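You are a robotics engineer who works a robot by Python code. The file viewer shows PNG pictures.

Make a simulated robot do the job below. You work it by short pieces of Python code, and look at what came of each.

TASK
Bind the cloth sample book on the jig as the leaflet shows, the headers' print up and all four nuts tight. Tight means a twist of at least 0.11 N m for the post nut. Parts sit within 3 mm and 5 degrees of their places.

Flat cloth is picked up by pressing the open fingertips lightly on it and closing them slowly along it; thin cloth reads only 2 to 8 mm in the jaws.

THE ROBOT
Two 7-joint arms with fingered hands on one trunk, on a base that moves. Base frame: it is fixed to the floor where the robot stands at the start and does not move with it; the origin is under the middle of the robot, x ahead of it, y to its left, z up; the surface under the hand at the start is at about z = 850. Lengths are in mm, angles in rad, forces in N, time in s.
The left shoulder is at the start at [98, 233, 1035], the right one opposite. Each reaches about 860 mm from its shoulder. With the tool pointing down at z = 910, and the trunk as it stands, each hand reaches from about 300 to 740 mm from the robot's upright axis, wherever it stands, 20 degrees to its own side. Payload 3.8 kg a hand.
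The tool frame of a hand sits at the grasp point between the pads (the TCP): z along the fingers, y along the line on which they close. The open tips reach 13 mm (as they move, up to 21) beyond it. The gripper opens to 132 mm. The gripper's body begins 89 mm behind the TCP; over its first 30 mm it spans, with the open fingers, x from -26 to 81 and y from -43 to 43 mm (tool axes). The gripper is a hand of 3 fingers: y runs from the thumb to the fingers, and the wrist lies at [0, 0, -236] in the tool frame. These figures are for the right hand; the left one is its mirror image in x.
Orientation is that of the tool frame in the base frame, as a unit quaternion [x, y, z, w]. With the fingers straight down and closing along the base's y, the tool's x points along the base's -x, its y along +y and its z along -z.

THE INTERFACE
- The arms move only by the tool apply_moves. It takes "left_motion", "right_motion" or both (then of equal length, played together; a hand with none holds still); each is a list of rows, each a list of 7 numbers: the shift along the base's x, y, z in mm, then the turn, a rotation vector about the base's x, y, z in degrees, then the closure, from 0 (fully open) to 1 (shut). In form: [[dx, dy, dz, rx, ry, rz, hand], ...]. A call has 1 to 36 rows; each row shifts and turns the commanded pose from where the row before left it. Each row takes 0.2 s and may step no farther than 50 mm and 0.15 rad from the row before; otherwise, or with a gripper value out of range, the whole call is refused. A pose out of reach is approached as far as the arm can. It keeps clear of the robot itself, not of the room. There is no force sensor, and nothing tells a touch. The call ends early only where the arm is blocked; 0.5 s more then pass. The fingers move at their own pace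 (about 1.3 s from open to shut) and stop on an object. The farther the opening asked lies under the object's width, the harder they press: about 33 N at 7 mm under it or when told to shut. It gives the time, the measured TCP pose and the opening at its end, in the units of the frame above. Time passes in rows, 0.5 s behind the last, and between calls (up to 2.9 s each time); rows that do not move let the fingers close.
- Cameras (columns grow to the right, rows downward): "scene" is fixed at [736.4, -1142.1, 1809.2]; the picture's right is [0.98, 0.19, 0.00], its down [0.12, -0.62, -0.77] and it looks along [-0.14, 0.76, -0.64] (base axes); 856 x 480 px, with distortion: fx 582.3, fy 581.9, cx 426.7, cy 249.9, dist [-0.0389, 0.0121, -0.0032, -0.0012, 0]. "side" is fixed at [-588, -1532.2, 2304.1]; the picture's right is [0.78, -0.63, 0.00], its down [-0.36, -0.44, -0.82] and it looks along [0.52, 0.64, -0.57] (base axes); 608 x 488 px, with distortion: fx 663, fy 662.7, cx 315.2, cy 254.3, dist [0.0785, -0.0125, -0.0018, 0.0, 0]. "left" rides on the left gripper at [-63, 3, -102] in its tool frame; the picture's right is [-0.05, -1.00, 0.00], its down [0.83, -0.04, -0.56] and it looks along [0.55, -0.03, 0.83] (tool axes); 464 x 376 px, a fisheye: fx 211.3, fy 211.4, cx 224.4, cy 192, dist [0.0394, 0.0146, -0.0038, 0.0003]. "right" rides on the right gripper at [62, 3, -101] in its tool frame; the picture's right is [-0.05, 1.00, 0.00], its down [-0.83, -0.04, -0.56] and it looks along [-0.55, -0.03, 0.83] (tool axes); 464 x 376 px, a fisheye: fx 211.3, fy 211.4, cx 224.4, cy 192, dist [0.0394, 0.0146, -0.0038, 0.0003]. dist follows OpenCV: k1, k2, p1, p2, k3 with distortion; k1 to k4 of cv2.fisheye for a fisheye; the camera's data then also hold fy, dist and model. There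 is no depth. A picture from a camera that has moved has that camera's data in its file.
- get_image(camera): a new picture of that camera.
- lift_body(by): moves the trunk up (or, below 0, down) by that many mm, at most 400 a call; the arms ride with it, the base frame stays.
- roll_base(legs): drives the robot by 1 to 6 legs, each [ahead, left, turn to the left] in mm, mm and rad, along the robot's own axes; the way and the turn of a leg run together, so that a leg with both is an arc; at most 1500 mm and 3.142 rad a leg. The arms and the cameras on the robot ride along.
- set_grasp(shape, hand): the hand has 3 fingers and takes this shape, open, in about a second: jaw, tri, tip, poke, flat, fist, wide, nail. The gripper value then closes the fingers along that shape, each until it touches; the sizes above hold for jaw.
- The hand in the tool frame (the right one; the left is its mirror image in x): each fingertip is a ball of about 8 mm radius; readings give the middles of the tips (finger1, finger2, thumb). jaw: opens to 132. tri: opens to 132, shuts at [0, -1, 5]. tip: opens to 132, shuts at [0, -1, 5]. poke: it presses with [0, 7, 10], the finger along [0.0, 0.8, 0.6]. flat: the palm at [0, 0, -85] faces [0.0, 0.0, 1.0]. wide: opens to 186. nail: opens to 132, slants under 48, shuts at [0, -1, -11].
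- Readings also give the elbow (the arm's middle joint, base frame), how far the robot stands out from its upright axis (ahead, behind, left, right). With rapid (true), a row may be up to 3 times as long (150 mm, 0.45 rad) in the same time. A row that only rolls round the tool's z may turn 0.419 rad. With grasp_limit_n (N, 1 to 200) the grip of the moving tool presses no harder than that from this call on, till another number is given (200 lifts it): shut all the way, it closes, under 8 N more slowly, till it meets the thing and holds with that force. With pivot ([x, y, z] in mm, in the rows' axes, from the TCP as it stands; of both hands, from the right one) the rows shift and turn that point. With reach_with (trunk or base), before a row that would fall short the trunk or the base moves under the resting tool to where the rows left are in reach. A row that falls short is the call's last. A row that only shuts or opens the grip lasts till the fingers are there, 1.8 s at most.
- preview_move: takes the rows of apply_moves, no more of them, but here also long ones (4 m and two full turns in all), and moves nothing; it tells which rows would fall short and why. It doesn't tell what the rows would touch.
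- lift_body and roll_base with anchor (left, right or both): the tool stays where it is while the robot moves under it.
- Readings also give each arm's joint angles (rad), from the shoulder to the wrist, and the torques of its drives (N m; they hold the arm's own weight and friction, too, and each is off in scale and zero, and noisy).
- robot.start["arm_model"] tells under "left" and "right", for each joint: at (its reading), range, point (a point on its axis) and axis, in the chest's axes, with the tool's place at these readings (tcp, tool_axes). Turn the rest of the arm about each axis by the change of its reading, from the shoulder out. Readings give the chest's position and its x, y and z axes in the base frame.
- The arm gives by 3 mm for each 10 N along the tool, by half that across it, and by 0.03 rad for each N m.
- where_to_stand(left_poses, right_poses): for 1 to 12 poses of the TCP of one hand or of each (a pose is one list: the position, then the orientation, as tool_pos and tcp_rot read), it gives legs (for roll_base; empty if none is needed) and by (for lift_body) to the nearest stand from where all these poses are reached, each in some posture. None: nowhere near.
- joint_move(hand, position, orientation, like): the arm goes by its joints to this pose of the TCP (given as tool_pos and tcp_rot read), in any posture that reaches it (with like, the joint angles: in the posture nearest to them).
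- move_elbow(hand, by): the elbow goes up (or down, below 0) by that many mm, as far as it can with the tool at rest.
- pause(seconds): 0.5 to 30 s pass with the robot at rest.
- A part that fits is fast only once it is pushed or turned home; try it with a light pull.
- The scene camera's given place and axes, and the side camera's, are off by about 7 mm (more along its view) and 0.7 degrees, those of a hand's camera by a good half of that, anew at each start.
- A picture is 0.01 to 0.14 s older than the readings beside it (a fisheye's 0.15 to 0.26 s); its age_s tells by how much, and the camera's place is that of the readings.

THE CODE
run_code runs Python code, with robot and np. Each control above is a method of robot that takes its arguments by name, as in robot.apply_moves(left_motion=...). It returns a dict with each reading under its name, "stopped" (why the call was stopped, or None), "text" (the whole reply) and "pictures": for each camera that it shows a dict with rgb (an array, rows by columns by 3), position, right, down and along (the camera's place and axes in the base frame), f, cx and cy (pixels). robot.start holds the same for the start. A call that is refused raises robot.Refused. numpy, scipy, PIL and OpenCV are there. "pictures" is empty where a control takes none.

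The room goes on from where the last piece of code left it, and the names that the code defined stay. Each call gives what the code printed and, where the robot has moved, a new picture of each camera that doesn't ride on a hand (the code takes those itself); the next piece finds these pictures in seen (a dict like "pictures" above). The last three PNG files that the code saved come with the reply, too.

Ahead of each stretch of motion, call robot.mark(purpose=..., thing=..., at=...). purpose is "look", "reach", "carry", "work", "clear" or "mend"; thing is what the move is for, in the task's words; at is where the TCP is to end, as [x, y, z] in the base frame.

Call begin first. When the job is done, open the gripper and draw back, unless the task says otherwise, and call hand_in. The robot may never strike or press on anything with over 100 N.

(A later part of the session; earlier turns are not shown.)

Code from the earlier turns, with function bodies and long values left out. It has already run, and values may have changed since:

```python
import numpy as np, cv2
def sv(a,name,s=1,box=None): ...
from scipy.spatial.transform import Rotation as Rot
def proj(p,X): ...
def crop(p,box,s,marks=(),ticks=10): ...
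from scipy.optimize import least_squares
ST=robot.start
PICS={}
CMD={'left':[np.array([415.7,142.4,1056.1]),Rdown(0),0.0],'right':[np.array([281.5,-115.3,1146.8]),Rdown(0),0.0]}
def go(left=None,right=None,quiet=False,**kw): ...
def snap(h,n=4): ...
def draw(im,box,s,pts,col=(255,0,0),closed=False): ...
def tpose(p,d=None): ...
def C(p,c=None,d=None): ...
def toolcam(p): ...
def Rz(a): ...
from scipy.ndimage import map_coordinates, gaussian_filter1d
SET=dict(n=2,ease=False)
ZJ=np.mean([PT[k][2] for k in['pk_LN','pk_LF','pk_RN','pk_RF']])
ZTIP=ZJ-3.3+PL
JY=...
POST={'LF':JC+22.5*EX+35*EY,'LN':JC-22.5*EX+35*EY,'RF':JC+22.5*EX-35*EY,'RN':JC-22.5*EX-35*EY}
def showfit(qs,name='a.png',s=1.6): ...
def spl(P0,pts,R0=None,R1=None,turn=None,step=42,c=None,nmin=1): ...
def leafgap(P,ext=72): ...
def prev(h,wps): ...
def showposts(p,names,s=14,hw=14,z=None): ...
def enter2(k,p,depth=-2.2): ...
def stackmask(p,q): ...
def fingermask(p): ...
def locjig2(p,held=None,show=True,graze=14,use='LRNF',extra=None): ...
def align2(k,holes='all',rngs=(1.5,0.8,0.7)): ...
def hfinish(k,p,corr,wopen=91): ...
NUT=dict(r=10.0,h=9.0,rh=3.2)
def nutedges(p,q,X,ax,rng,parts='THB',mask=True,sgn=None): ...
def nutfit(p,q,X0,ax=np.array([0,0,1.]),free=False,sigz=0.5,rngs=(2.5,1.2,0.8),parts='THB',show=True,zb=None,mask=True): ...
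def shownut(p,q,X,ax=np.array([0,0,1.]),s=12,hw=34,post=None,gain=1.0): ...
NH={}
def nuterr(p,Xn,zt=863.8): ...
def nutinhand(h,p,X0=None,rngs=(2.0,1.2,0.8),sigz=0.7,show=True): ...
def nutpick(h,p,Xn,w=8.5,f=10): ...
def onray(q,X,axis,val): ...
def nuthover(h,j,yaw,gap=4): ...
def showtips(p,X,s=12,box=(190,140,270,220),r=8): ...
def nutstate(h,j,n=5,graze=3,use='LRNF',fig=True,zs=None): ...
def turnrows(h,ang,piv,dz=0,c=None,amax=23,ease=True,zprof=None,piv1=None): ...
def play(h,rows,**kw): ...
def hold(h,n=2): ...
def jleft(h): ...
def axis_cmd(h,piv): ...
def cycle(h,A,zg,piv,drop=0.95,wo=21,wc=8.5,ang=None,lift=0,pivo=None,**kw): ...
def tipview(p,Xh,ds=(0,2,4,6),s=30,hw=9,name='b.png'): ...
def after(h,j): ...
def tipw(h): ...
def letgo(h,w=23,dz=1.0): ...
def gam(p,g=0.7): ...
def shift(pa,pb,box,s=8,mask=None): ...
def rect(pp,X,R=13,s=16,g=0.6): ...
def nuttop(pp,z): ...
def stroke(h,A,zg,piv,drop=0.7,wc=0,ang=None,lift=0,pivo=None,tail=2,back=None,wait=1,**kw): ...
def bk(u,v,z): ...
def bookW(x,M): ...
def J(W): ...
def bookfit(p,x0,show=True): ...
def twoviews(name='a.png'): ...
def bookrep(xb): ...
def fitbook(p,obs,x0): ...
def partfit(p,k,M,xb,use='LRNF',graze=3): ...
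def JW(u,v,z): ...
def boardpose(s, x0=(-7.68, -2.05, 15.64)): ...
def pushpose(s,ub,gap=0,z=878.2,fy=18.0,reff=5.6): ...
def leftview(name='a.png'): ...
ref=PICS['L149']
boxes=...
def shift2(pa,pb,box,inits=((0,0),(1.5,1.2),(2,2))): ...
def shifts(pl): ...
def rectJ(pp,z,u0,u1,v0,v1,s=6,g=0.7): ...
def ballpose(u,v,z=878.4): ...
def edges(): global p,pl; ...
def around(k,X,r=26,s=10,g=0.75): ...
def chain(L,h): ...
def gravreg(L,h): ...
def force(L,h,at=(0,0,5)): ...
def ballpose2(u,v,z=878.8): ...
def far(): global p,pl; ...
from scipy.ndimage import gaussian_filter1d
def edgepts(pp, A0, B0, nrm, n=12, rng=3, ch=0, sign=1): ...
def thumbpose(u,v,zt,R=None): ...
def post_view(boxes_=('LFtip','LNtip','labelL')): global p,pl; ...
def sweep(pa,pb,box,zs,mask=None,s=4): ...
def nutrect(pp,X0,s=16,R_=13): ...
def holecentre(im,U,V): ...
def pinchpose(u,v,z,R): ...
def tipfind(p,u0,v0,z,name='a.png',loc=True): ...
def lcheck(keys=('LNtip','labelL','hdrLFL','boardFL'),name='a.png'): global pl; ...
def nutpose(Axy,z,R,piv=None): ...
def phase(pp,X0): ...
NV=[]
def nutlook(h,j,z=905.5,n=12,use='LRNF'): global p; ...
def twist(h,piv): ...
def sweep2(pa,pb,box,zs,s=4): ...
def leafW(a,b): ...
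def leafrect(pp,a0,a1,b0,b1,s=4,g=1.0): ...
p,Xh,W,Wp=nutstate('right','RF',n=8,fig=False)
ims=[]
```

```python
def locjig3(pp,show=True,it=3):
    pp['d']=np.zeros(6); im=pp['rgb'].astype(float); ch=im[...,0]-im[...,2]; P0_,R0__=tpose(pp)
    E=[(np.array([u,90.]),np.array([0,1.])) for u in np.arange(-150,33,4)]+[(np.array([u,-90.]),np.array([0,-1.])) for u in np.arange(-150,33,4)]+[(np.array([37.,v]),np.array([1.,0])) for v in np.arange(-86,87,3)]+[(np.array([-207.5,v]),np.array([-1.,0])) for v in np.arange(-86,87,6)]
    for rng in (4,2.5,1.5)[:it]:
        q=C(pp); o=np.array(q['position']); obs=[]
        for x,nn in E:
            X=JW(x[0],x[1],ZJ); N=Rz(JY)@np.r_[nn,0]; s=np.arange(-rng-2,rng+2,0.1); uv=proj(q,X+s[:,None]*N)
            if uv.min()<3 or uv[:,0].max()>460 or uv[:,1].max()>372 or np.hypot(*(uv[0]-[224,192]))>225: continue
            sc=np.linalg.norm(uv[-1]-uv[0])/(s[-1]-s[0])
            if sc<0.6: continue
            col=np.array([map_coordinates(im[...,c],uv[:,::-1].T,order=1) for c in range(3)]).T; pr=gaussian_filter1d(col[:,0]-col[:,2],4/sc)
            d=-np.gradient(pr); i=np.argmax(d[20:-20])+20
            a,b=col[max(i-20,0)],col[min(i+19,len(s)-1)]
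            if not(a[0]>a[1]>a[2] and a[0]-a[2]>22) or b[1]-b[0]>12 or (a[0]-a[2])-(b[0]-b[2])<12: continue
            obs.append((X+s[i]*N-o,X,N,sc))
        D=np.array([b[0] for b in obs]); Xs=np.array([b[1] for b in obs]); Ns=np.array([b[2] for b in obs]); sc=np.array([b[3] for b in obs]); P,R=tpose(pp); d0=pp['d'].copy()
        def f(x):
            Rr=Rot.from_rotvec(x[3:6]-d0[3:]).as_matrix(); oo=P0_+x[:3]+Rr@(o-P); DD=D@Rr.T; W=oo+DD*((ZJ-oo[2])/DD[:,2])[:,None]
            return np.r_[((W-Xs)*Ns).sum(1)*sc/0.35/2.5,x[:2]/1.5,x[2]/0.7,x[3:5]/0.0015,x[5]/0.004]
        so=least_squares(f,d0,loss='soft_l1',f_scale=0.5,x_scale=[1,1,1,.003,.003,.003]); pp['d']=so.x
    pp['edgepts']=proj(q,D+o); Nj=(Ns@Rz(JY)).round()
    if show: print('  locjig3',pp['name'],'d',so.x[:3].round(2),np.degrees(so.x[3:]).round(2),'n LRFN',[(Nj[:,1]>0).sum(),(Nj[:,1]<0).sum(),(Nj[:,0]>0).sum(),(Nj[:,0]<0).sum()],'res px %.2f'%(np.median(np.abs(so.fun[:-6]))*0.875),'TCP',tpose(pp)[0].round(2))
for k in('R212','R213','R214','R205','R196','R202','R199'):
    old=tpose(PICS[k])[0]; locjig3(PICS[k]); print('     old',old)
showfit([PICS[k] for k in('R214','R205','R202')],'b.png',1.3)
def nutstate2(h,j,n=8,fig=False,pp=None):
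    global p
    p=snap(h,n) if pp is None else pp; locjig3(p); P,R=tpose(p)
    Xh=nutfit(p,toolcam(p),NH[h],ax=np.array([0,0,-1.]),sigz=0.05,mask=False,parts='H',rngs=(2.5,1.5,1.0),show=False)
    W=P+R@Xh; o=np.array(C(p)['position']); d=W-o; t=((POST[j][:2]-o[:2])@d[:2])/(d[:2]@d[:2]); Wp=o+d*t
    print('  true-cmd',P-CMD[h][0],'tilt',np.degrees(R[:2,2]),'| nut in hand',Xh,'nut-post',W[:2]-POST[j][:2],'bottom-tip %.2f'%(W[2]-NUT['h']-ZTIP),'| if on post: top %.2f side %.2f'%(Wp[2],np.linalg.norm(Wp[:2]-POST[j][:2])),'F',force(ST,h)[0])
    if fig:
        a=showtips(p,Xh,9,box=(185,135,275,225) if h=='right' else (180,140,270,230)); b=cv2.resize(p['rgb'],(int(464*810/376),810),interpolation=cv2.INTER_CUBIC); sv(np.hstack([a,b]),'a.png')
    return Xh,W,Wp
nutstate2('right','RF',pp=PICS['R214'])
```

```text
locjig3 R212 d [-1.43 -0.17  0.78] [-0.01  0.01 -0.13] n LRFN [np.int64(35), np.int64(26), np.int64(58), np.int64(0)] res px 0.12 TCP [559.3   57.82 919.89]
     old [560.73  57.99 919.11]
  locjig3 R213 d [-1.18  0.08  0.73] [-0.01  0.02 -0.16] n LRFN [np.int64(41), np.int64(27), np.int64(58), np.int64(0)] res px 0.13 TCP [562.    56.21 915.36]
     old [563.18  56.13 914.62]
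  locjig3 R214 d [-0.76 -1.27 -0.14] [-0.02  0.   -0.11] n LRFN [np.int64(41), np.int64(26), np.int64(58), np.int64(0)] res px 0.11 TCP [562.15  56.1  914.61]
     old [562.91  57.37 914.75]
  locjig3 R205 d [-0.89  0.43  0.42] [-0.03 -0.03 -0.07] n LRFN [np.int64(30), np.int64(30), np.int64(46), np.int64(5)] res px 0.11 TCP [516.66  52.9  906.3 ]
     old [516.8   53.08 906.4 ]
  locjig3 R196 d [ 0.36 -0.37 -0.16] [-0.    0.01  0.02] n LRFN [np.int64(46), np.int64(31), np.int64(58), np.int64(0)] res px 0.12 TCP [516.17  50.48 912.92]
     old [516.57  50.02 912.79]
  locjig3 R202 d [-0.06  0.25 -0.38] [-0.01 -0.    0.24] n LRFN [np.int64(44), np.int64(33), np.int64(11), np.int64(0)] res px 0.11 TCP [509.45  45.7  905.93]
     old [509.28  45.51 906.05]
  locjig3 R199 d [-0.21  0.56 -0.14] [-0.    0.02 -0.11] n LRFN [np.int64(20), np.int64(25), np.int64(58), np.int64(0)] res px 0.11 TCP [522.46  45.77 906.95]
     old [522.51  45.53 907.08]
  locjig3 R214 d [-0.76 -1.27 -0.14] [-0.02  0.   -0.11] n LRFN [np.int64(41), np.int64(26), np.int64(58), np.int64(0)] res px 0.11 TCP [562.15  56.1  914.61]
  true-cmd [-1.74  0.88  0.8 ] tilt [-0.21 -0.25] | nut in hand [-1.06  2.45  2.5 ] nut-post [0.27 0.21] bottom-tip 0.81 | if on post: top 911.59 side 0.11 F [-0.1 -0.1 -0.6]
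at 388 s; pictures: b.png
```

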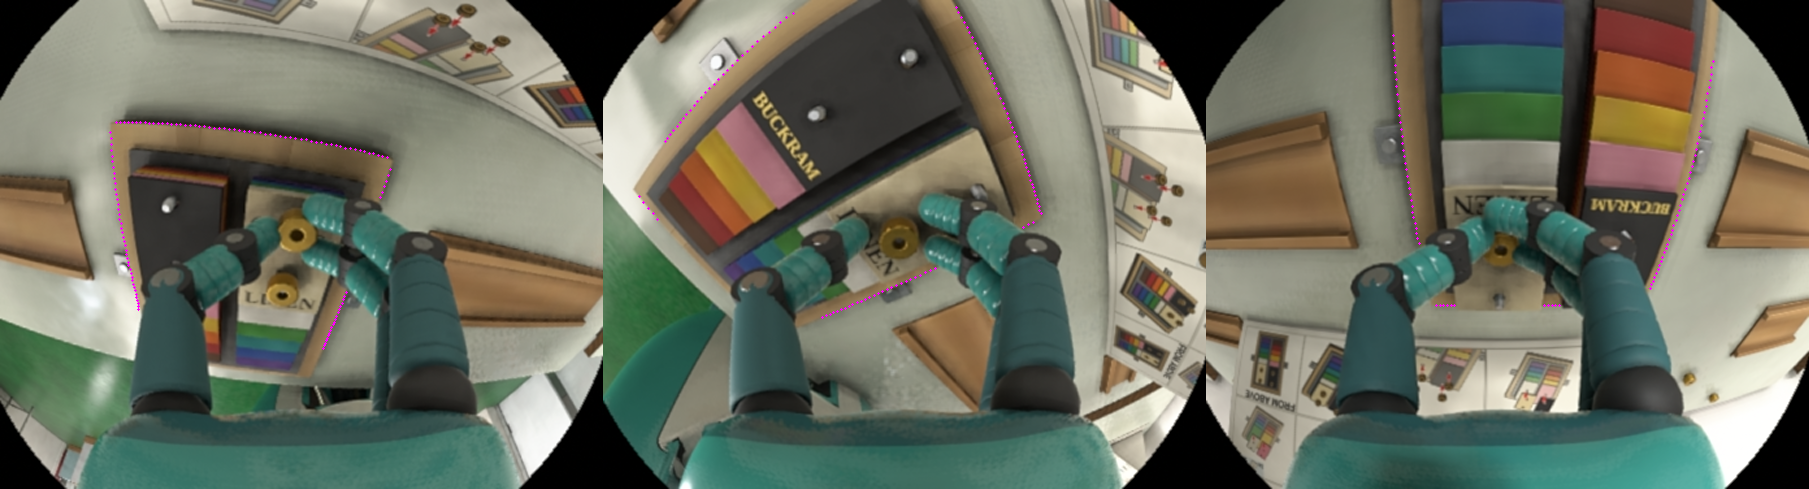

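```python
go(right=[dict(d=[-0.1,0,-5.3],n=4),SET]); Xh,W,Wp=nutstate2('right','RF',fig=True); NV.append(phase(p,np.r_[POST['RF'][:2],Wp[2]])); sv(NV[-1],'b.png',1)
```

```text
right t 389.7 pos [563.   55.7 912.4] err [-0.79  0.49  3.89] rot err [-0.25  0.07 -0.19] yaw -160.2 w 11.9 tips [[11.3, 13.0, 3.6], [-11.6, 10.8, 4.0], [-0.2, -12.6, 4.1]] q [1.742, 0.611, -1.131, 1.899, 1.524, -1.705, -2.889] tau [12.38, 2.15, 3.89, 0.48, 0.15, 0.1, 0.04] stop None
  locjig3 R215 d [-0.7  -0.   -0.02] [-0.01  0.01 -0.11] n LRFN [np.int64(41), np.int64(26), np.int64(58), np.int64(0)] res px 0.13 TCP [561.7   56.6  912.36]
  true-cmd [-2.09  1.39  3.85] tilt [-0.11 -0.18] | nut in hand [-1.41  2.2   2.49] nut-post [-0.59  0.83] bottom-tip -1.43 | if on post: top 910.36 side 0.98 F [-1.   0.1 -7.3]
R215 hole [-1.1   0.22] B/R 0.38 tip edge -1.28 depth 1.70 | n 44 phase 14.7 amp 0.04 yaw -160.3 world phase 4.4
at 390 s; pictures: scene, side, a.png, b.png
```

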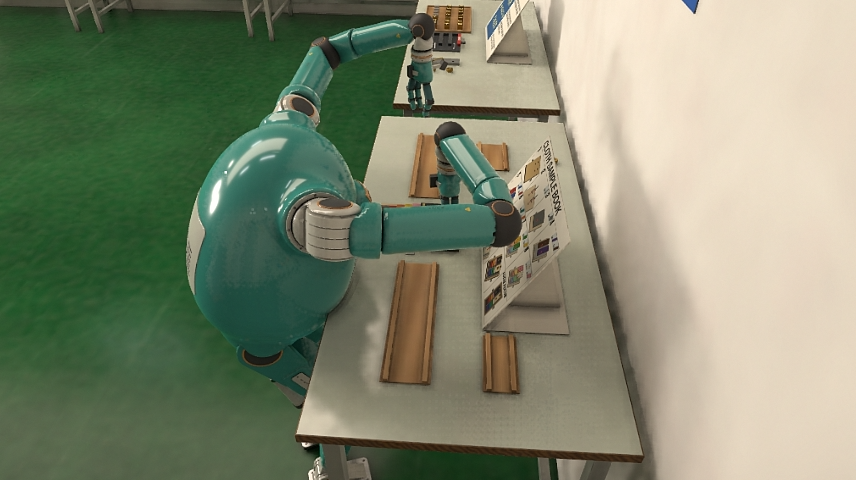

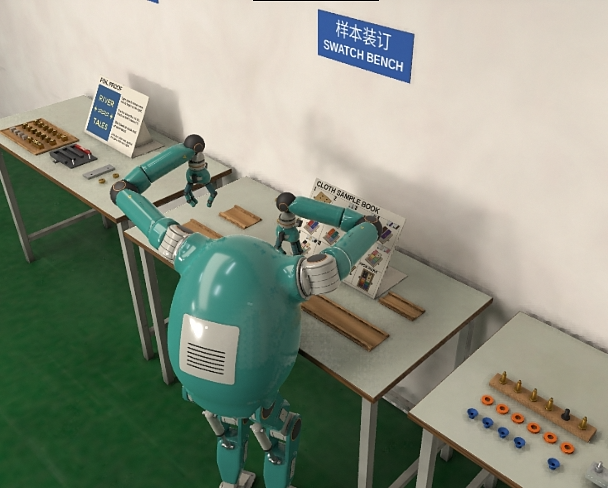

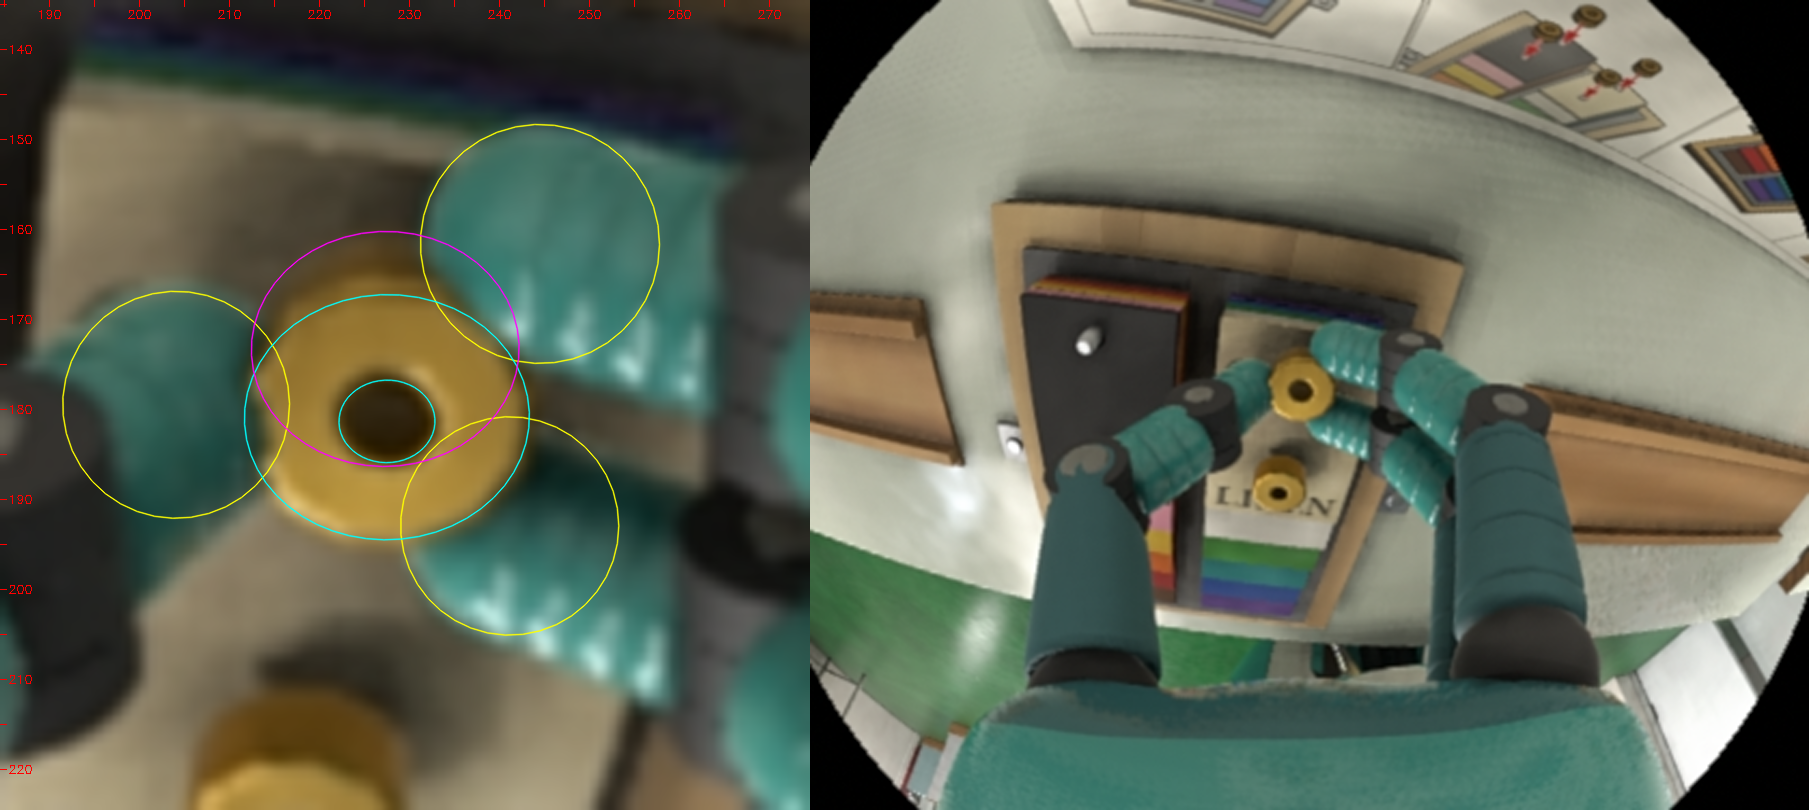

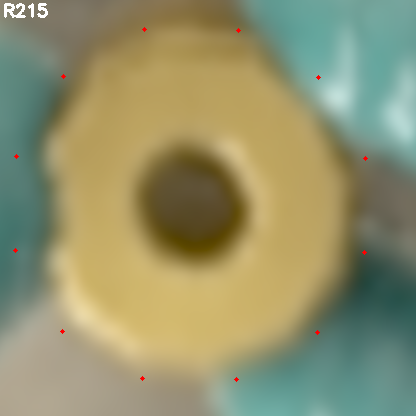

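```python
p=snap('right',25); locjig3(p); q=toolcam(p)
pa=PICS['R214']
def ov(pp,X,tx,ty,s=16):
    ax=Rot.from_rotvec([tx,ty,0],degrees=True).as_matrix()@[0,0,-1.]; pp=dict(pp); pp['nutpts']=[]
    return shownut(gam(pp,0.6),toolcam(pp),np.array(X),ax=ax,s=s,hw=24)
sv(np.vstack([ov(pa,[-0.2,2.45,1.0],0,0),ov(p,[0.3,2.2,0.0],0,-16)]),'a.png',1)
```

```text
  locjig3 R216 d [-0.66 -0.03  0.05] [-0.01  0.01 -0.12] n LRFN [np.int64(41), np.int64(26), np.int64(58), np.int64(0)] res px 0.12 TCP [561.74  56.58 912.43]
at 390 s; pictures: a.png
```

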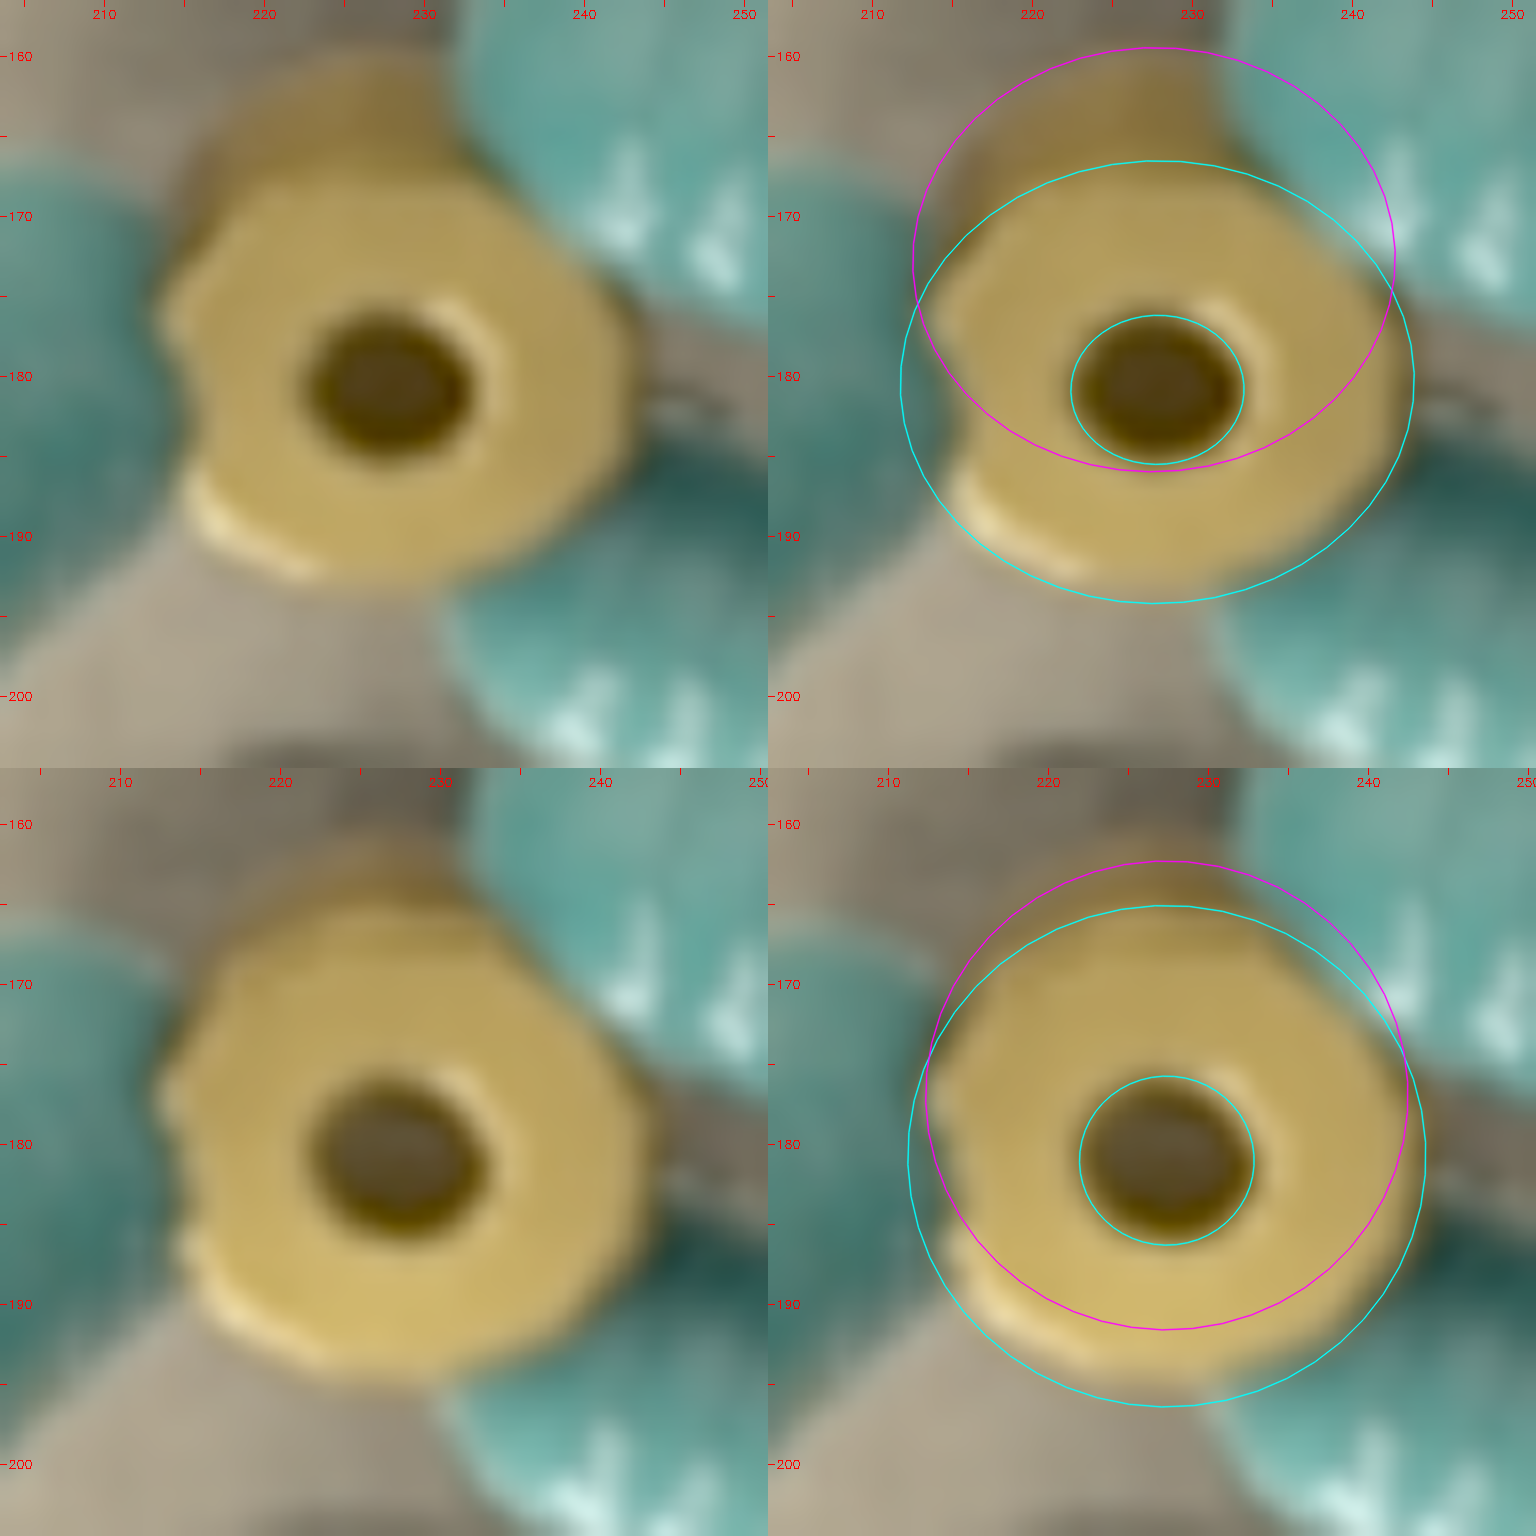

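```python
ks2=['R129','R130','R131','R132','R133','R211','R212','R213','R214','R216']
ims=[]
for k in ks2:
    pp=PICS[k]
    if k not in('R129','R211'): locjig3(pp,show=False)
    P,R=tpose(pp); j='RN' if k<'R200' else 'RF'
    im=crop(gam(pp,0.6),(208,156,248,200),9,ticks=10).copy(); cv2.putText(im,'%s %.1f'%(k,P[2]),(60,385),0,0.6,(255,255,255),2)
    if k not in('R129','R211'):
        a=np.linspace(0,2*np.pi,40); draw(im,(208,156,248,200),9,proj(C(pp),np.c_[POST[j][0]+2.3*np.cos(a),POST[j][1]+2.3*np.sin(a),0*a+ZTIP]),(255,0,0))
        print(k,'post in hand',(R.T@(np.r_[POST[j][:2],ZTIP]-P)).round(2),pp['tips'])
    ims.append(im)
sv(np.vstack([np.hstack(ims[:5]),np.hstack(ims[5:])]),'a.png',1); print(toolcam(p)['position'],p['f'])
```

```text
R130 post in hand [-0.4   4.22 15.01] [[ 11.6  13.6   3.8]
 [-11.7  12.9   3.8]
 [ -0.3 -12.8   2.8]]
R131 post in hand [-1.05  2.87  9.53] [[ 11.6  13.6   3.8]
 [-11.7  12.9   3.8]
 [ -0.3 -12.8   2.8]]
R132 post in hand [-1.04  2.7   7.69] [[ 11.6  13.6   3.8]
 [-11.7  12.9   3.8]
 [ -0.3 -12.8   2.8]]
R133 post in hand [-0.27  2.35  6.9 ] [[ 11.6  13.6   3.8]
 [-11.8  12.8   3.8]
 [ -0.3 -12.8   2.8]]
R212 post in hand [ 0.77  5.09 18.59] [[ 12.1  13.5   5.2]
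 [-12.1  12.    3.8]
 [ -0.2 -12.6   4.1]]
R213 post in hand [-1.22  2.69 14.06] [[ 12.1  13.5   5.2]
 [-12.1  12.    3.8]
 [ -0.2 -12.6   4.1]]
R214 post in hand [-1.33  2.52 13.31] [[ 12.1  13.5   5.2]
 [-12.1  12.    3.8]
 [ -0.2 -12.6   4.1]]
R216 post in hand [-1.13  3.13 11.13] [[ 11.3  13.    3.6]
 [-11.6  10.8   4. ]
 [ -0.2 -12.6   4.1]]
[  66.53    3.66 -111.51] 211.3
at 390 s; pictures: a.png
```

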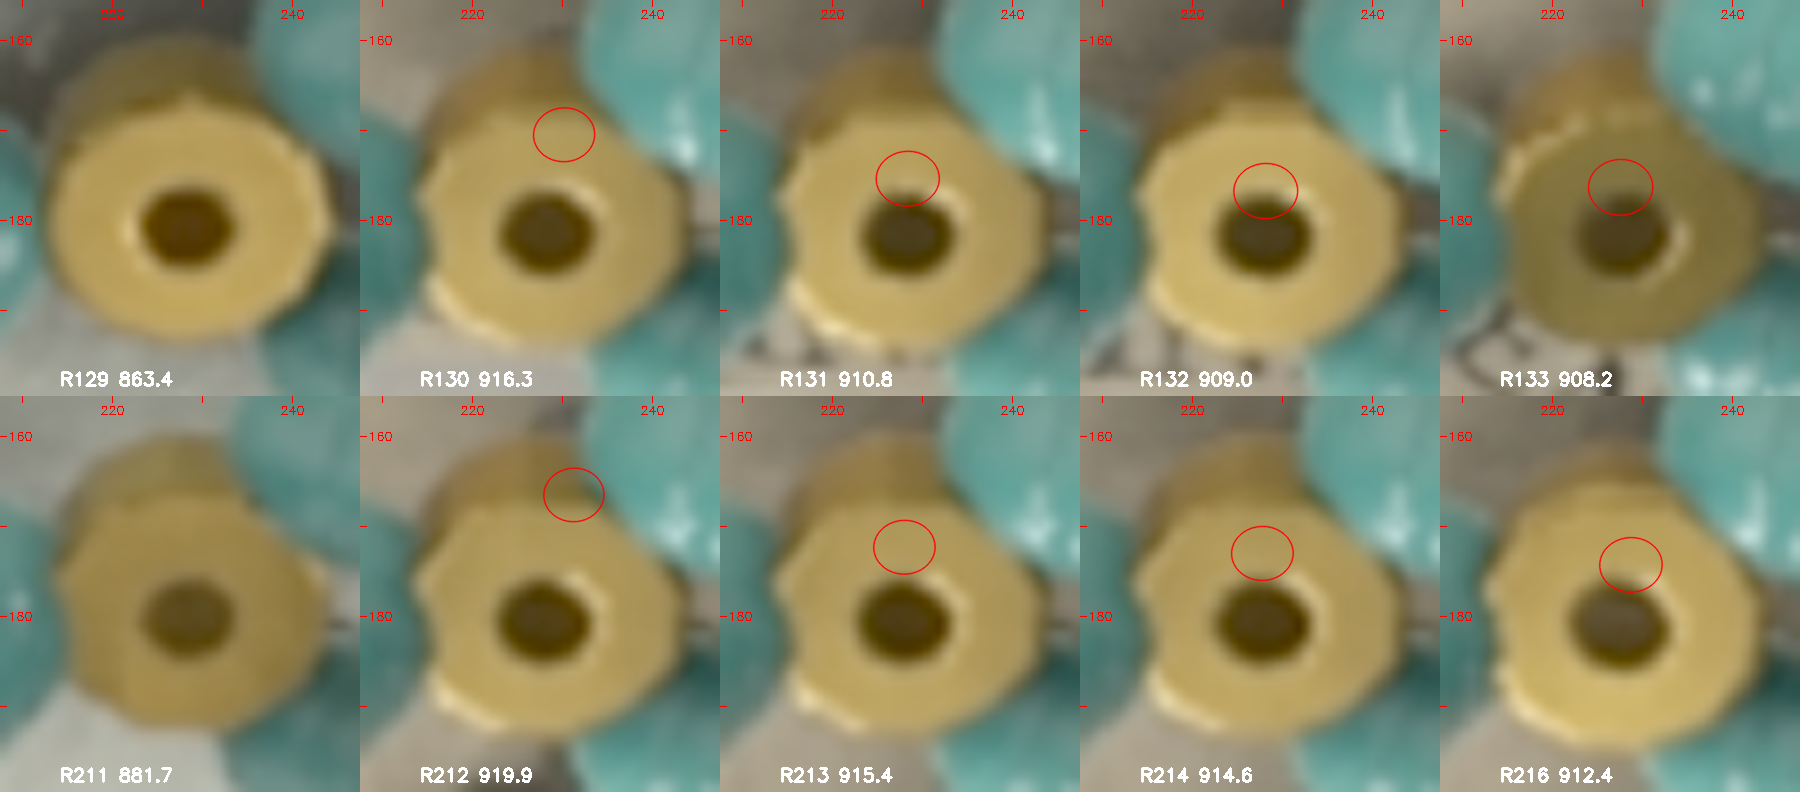

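```python
robot.mark(purpose='mend',thing='second post nut (set its hole over the post tip)',at=[float(x) for x in np.r_[POST['RF'][:2],909]])
go(right=[dict(d=[0,0,3.8],n=2),dict(d=[1.1,0.1,0.3],n=1),SET])
def tiltview(j,X,ty,tx=0,h='right'):
    global p
    p=snap(h,14); locjig3(p); P,R=tpose(p); print('post in hand',(R.T@(np.r_[POST[j][:2],ZTIP]-P)).round(2),'F',force(ST,h)[0],'tips',ST[h+'_fingertips'])
    im=ov(p,X,tx,ty,s=16); sv(im,'a.png',1)
tiltview('RF',[-0.3,2.2,0.6],-14)
```

```text
right t 390.8 pos [563.   54.5 913.6] err [-1.89 -0.81  0.99] rot err [-0.25  0.07 -0.19] yaw -160.2 w 11.6 tips [[11.3, 13.0, 3.6], [-11.6, 10.8, 4.0], [-0.2, -12.6, 4.1]] q [1.74, 0.616, -1.129, 1.904, 1.527, -1.707, -2.89] tau [13.66, 3.58, 5.21, 0.26, 0.01, -0.19, 0.03] stop None
  locjig3 R217 d [-0.69  0.08 -0.27] [-0.01  0.   -0.1 ] n LRFN [np.int64(41), np.int64(26), np.int64(58), np.int64(0)] res px 0.13 TCP [562.58  55.05 913.4 ]
post in hand [-1.39  1.41 12.09] F [ 0.2 -0.6 -2.8] tips [[11.3, 13.0, 3.6], [-11.6, 10.8, 4.0], [-0.2, -12.6, 4.1]]
at 391 s; pictures: scene, side, a.png
```

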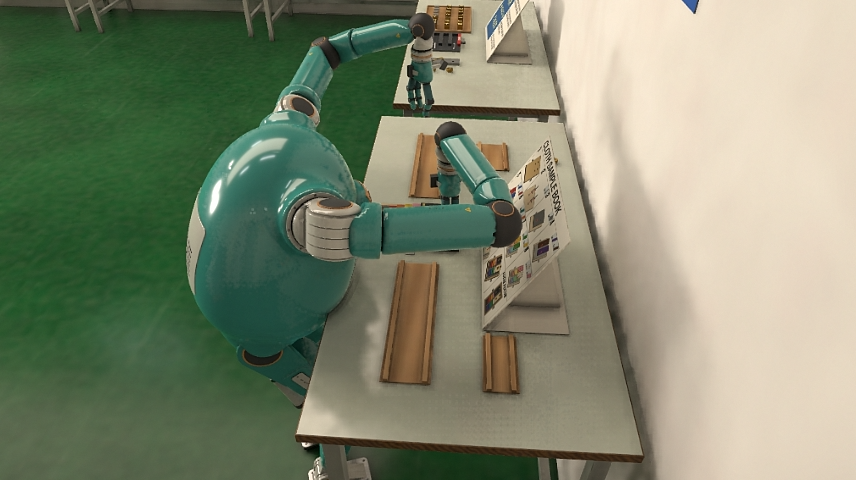

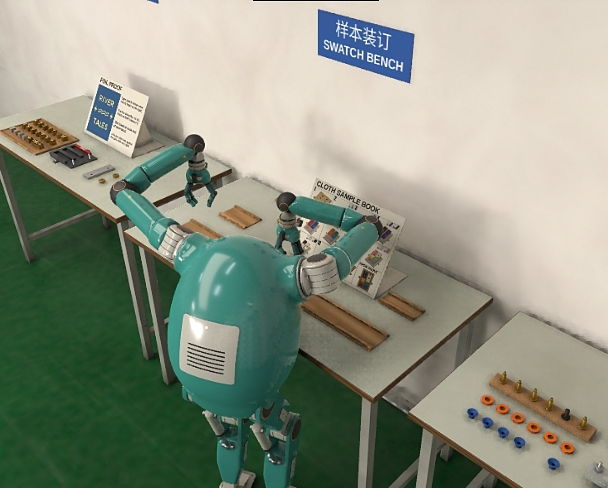

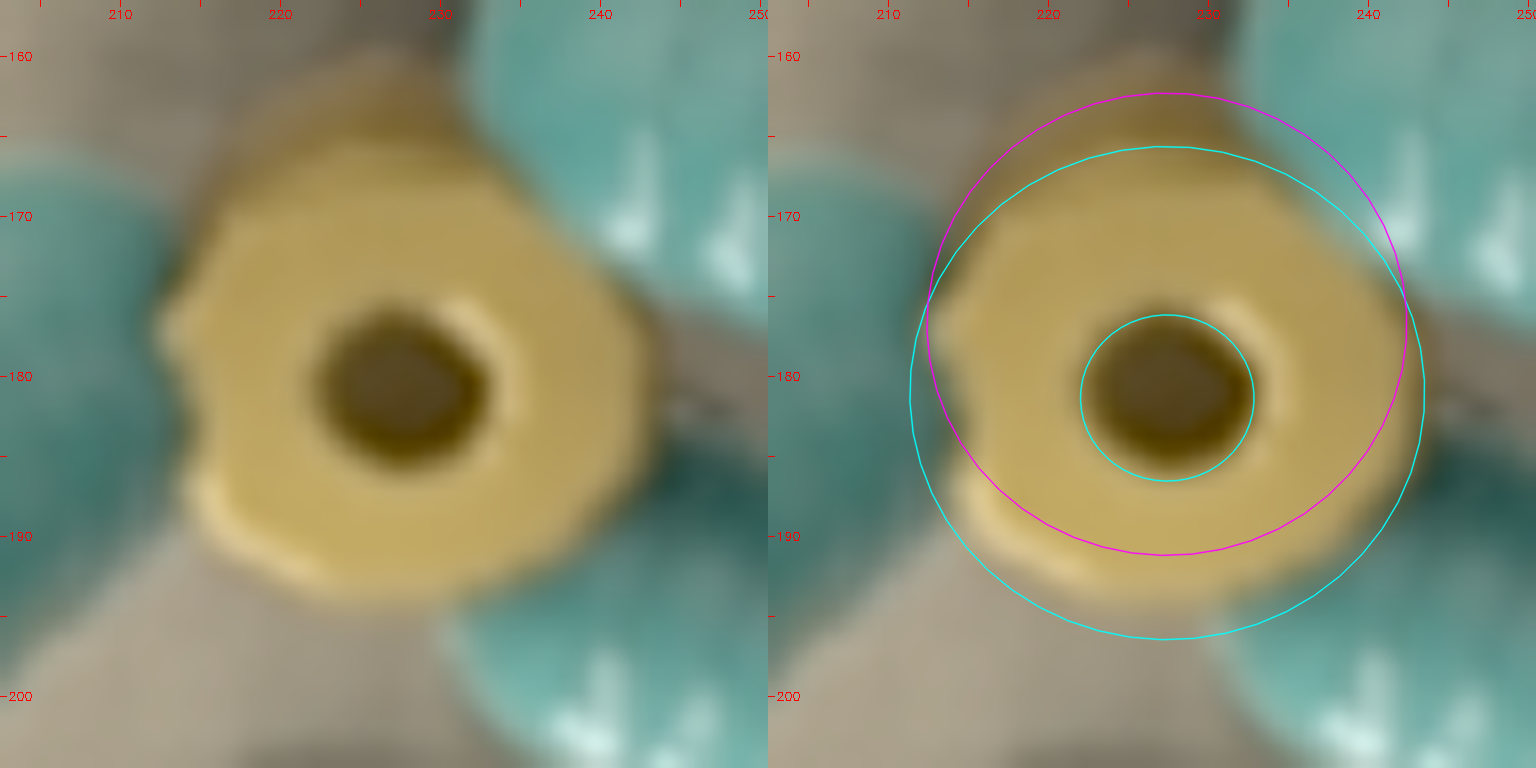

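```python
pl=snap('left',30)
s0=shift2(ref,pl,boxes['jigcorner'])[0][:2]; print(s0)
sv(np.hstack([crop(gam(ref,0.7),(400,188,436,224),22,ticks=5),crop(gam(pl,0.7),(400,188,436,224),22,ticks=5)]),'a.png',1)
ims=[]
for k in('R196','R199','R201','R204','R205','R207'):
    if k in PICS and PICS[k]['cam']=='right' and k!='R207':
        locjig3(PICS[k],show=False); im=rectJ(PICS[k],901.3,-8,8,-43,-27,s=20,g=0.9); cv2.drawMarker(im,(160,160),(255,0,0),0,14); cv2.circle(im,(160,160),46,(255,0,0),1); ims.append(im)
sv(np.hstack(ims),'b.png',1)
```

```text
[-0.1  -0.18]
at 391 s; pictures: a.png, b.png
```

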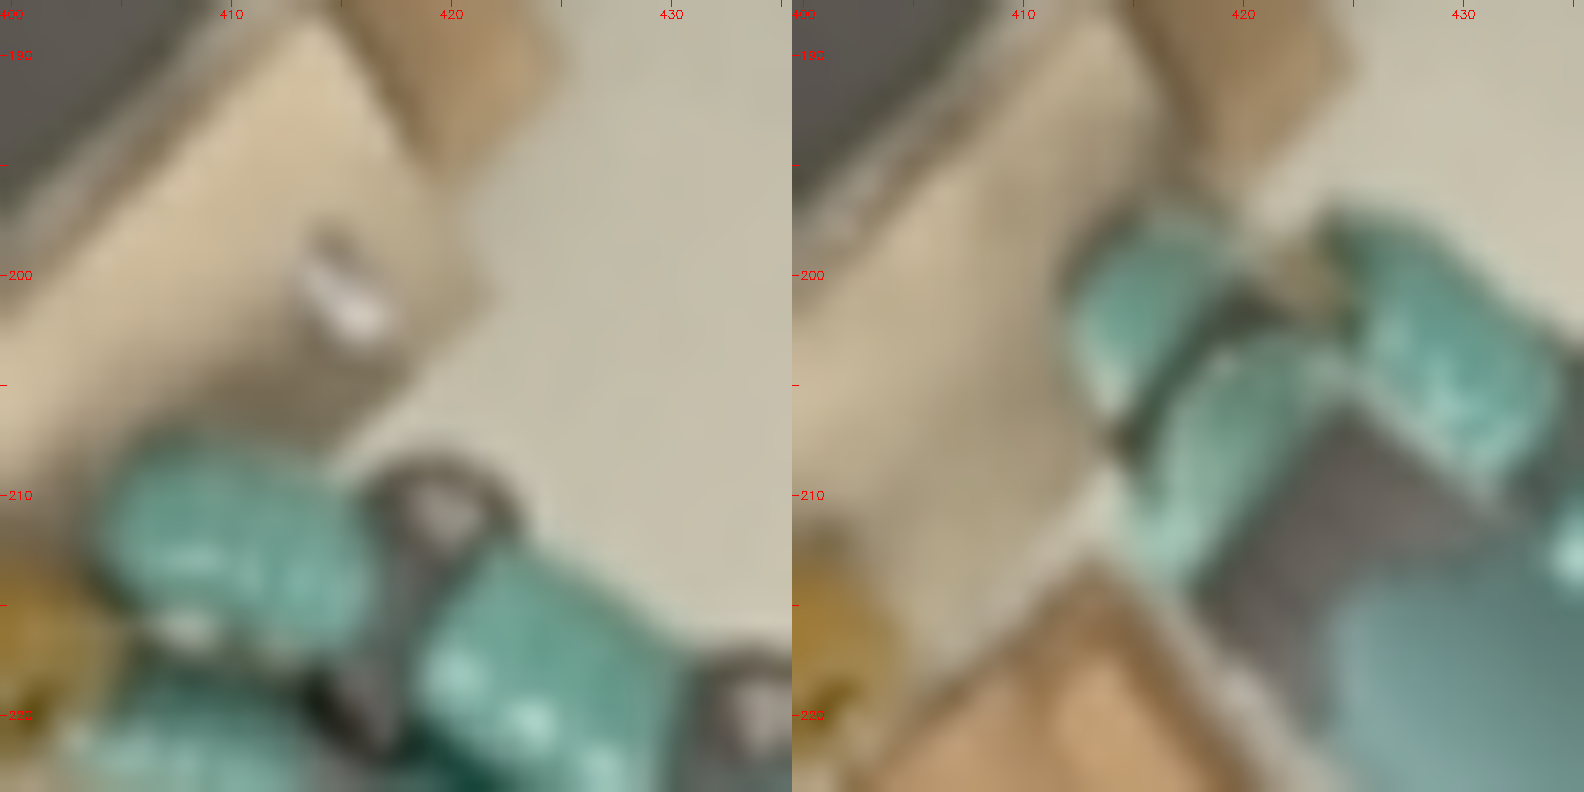

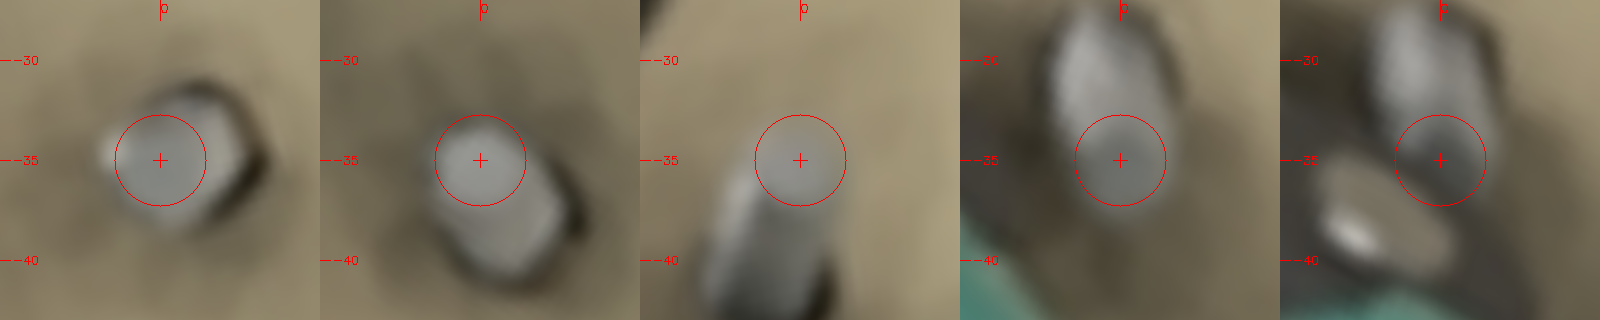

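```python
def nutpose6(pp,z,X0=(-1,2.4),t0=(0,0),show=True):
    q=toolcam(pp); o=np.array(q['position'],float); x=np.r_[X0,t0]
    for rng in(2,1.2,0.8):
        ax=Rot.from_rotvec([x[2],x[3],0],degrees=True).as_matrix()@[0,0,-1.]
        E=nutedges(pp,q,np.r_[x[:2],z],ax,rng,'THB',True); tg=np.array([e[0] for e in E]); D=np.array([e[1] for e in E])-o; sc=np.array([e[2] for e in E]); an=np.array([e[3] for e in E])
        keep_=~((tg=='T')&((an<75)|(an>285)))   # near top edge is ambiguous
        def f(y):
            ax=Rot.from_rotvec([y[2],y[3],0],degrees=True).as_matrix()@[0,0,-1.]; cc=np.r_[y[:2],z]-np.where(tg=='B',10,0)[:,None]*ax
            t=((cc-o)@ax)/(D@ax); rr=np.linalg.norm(o+D*t[:,None]-cc,axis=1)
            return np.r_[((rr-np.where(tg=='H',3.2+y[5],9.75+y[4]))*sc/0.3)[keep_],y[4]/0.1,y[5]/0.2,y[2]/4]
        so=least_squares(f,np.r_[x[:4],0,0],loss='cauchy',f_scale=1.5); x=so.x
    ax=Rot.from_rotvec([x[2],x[3],0],degrees=True).as_matrix()@[0,0,-1.]; B=np.r_[x[:2],z]-10*ax
    if show: print(pp['name'],'top',x[:2],'tilt',x[2:4],'dr',x[4:],'mouth',B,'n',[(t,int((tg[keep_]==t).sum())) for t in 'THB'])
    return x,B
for k,z in(('R130',1.8),('R131',1.8),('R133',0.9),('R213',2.5),('R214',2.5),('R216',1.2),('R217',2.0)): nutpose6(PICS[k],z,t0=(0,-10 if k=='R216' else 0))
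```

```text
R130 top [-1.15  2.68] tilt [ 0.33 -1.02] dr [-0.02  0.16] mouth [-1.33  2.62 11.8 ] n [('T', 7), ('H', 28), ('B', 11)]
R131 top [-1.33  2.72] tilt [-0.89 -0.81] dr [0.07 0.15] mouth [-1.47  2.87 11.8 ] n [('T', 9), ('H', 28), ('B', 12)]
R133 top [-0.78  2.43] tilt [ 1.91 -0.54] dr [-0.4   0.08] mouth [-0.87  2.1  10.89] n [('T', 9), ('H', 28), ('B', 11)]
R213 top [-0.99  2.45] tilt [-1.62  1.22] dr [0.06 0.18] mouth [-0.77  2.73 12.49] n [('T', 10), ('H', 28), ('B', 11)]
R214 top [-1.05  2.45] tilt [-1.85  1.07] dr [0.14 0.2 ] mouth [-0.86  2.78 12.49] n [('T', 9), ('H', 28), ('B', 11)]
R216 top [-0.41  2.03] tilt [ -7.28 -14.49] dr [-0.01  0.14] mouth [-2.91  3.29 10.8 ] n [('T', 2), ('H', 23), ('B', 1)]
R217 top [-0.8   2.28] tilt [-4.59 -2.67] dr [0.33 0.2 ] mouth [-1.27  3.08 11.96] n [('T', 8), ('H', 22), ('B', 11)]
at 391 s; pictures: none, as the robot has not moved
```

```python
def mouthcheck(j,z,h='right',n=12,bias=(0.3,0)):
    global p
    p=snap(h,n); locjig3(p,show=False); P,R=tpose(p); x,B=nutpose6(p,z); T=R.T@(np.r_[POST[j][:2],ZTIP]-P)
    e=np.r_[T[:2]-B[:2]-np.array(bias)*([1,1] if h=='right' else [-1,1]),0]; print('TCP',P,'true-cmd',P-CMD[h][0],'post in hand',T,'move (base)',(R@e)[:2],'gap %.2f'%(T[2]-B[2]),'F',force(ST,h)[0]); return (R@e)[:2]
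go(right=[dict(d=[-0.8,0.9,0.2],n=1),SET]); e=mouthcheck('RF',2.0)
```

```text
right t 391.5 pos [562.2  56.  912.6] err [-1.89 -0.21 -0.21] rot err [-0.27  0.19 -0.19] yaw -160.2 w 13.2 tips [[12.2, 13.6, 5.3], [-11.8, 11.8, 3.9], [0.1, -11.9, 3.5]] q [1.742, 0.614, -1.129, 1.901, 1.527, -1.707, -2.89] tau [14.62, 2.63, 6.01, 0.43, -0.09, 0.02, 0.05] stop None
R219 top [-0.66  2.66] tilt [-4.45 -2.66] dr [0.35 0.23] mouth [-1.13  3.44 11.96] n [('T', 8), ('H', 25), ('B', 11)]
TCP [562.51  55.82 913.5 ] true-cmd [-1.59 -0.39  0.69] post in hand [-1.58  2.15 12.2 ] move (base) [-1.14  0.96] gap 0.24 F [-0.   0.4 -0.9]
at 392 s; pictures: scene, side
```

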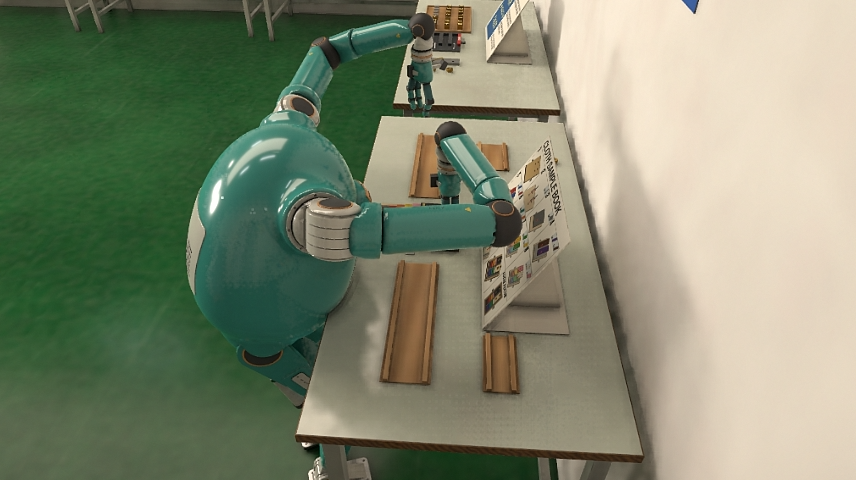

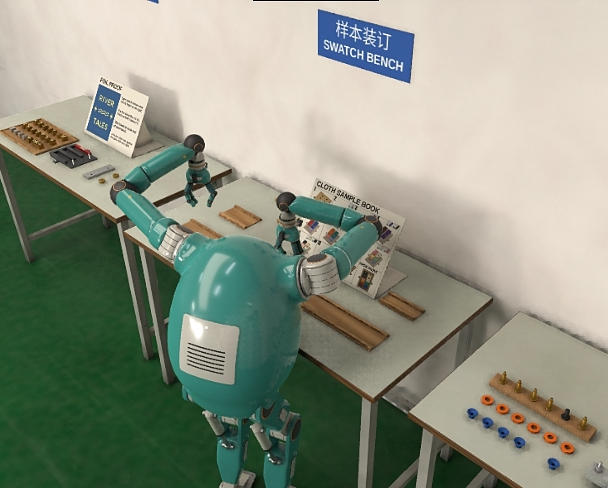

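```python
go(right=[dict(d=[-0.9,0.7,0.3],n=1),SET]); e=mouthcheck('RF',2.0)
sv(ov(p,[-0.7,2.6,2.0],-2.7,-3,s=14),'a.png',1)
```

```text
right t 392.4 pos [561.7  56.8 914.1] err [-1.49 -0.11  0.99] rot err [-0.27  0.19 -0.19] yaw -160.2 w 13.3 tips [[12.2, 13.6, 5.3], [-11.8, 11.8, 3.9], [0.1, -11.9, 3.5]] q [1.744, 0.611, -1.129, 1.899, 1.527, -1.707, -2.889] tau [14.81, 3.26, 6.07, 0.41, -0.07, 0.02, 0.04] stop None
R220 top [-0.79  3.38] tilt [-4.09  5.36] dr [-0.06  0.43] mouth [ 0.15  4.09 11.93] n [('T', 7), ('H', 23), ('B', 10)]
TCP [561.33  56.64 913.65] true-cmd [-1.87 -0.27  0.53] post in hand [-0.75  3.31 12.35] move (base) [-1.39  0.33] gap 0.42 F [-0.   0.3 -0.6]
at 392 s; pictures: scene, side, a.png
```

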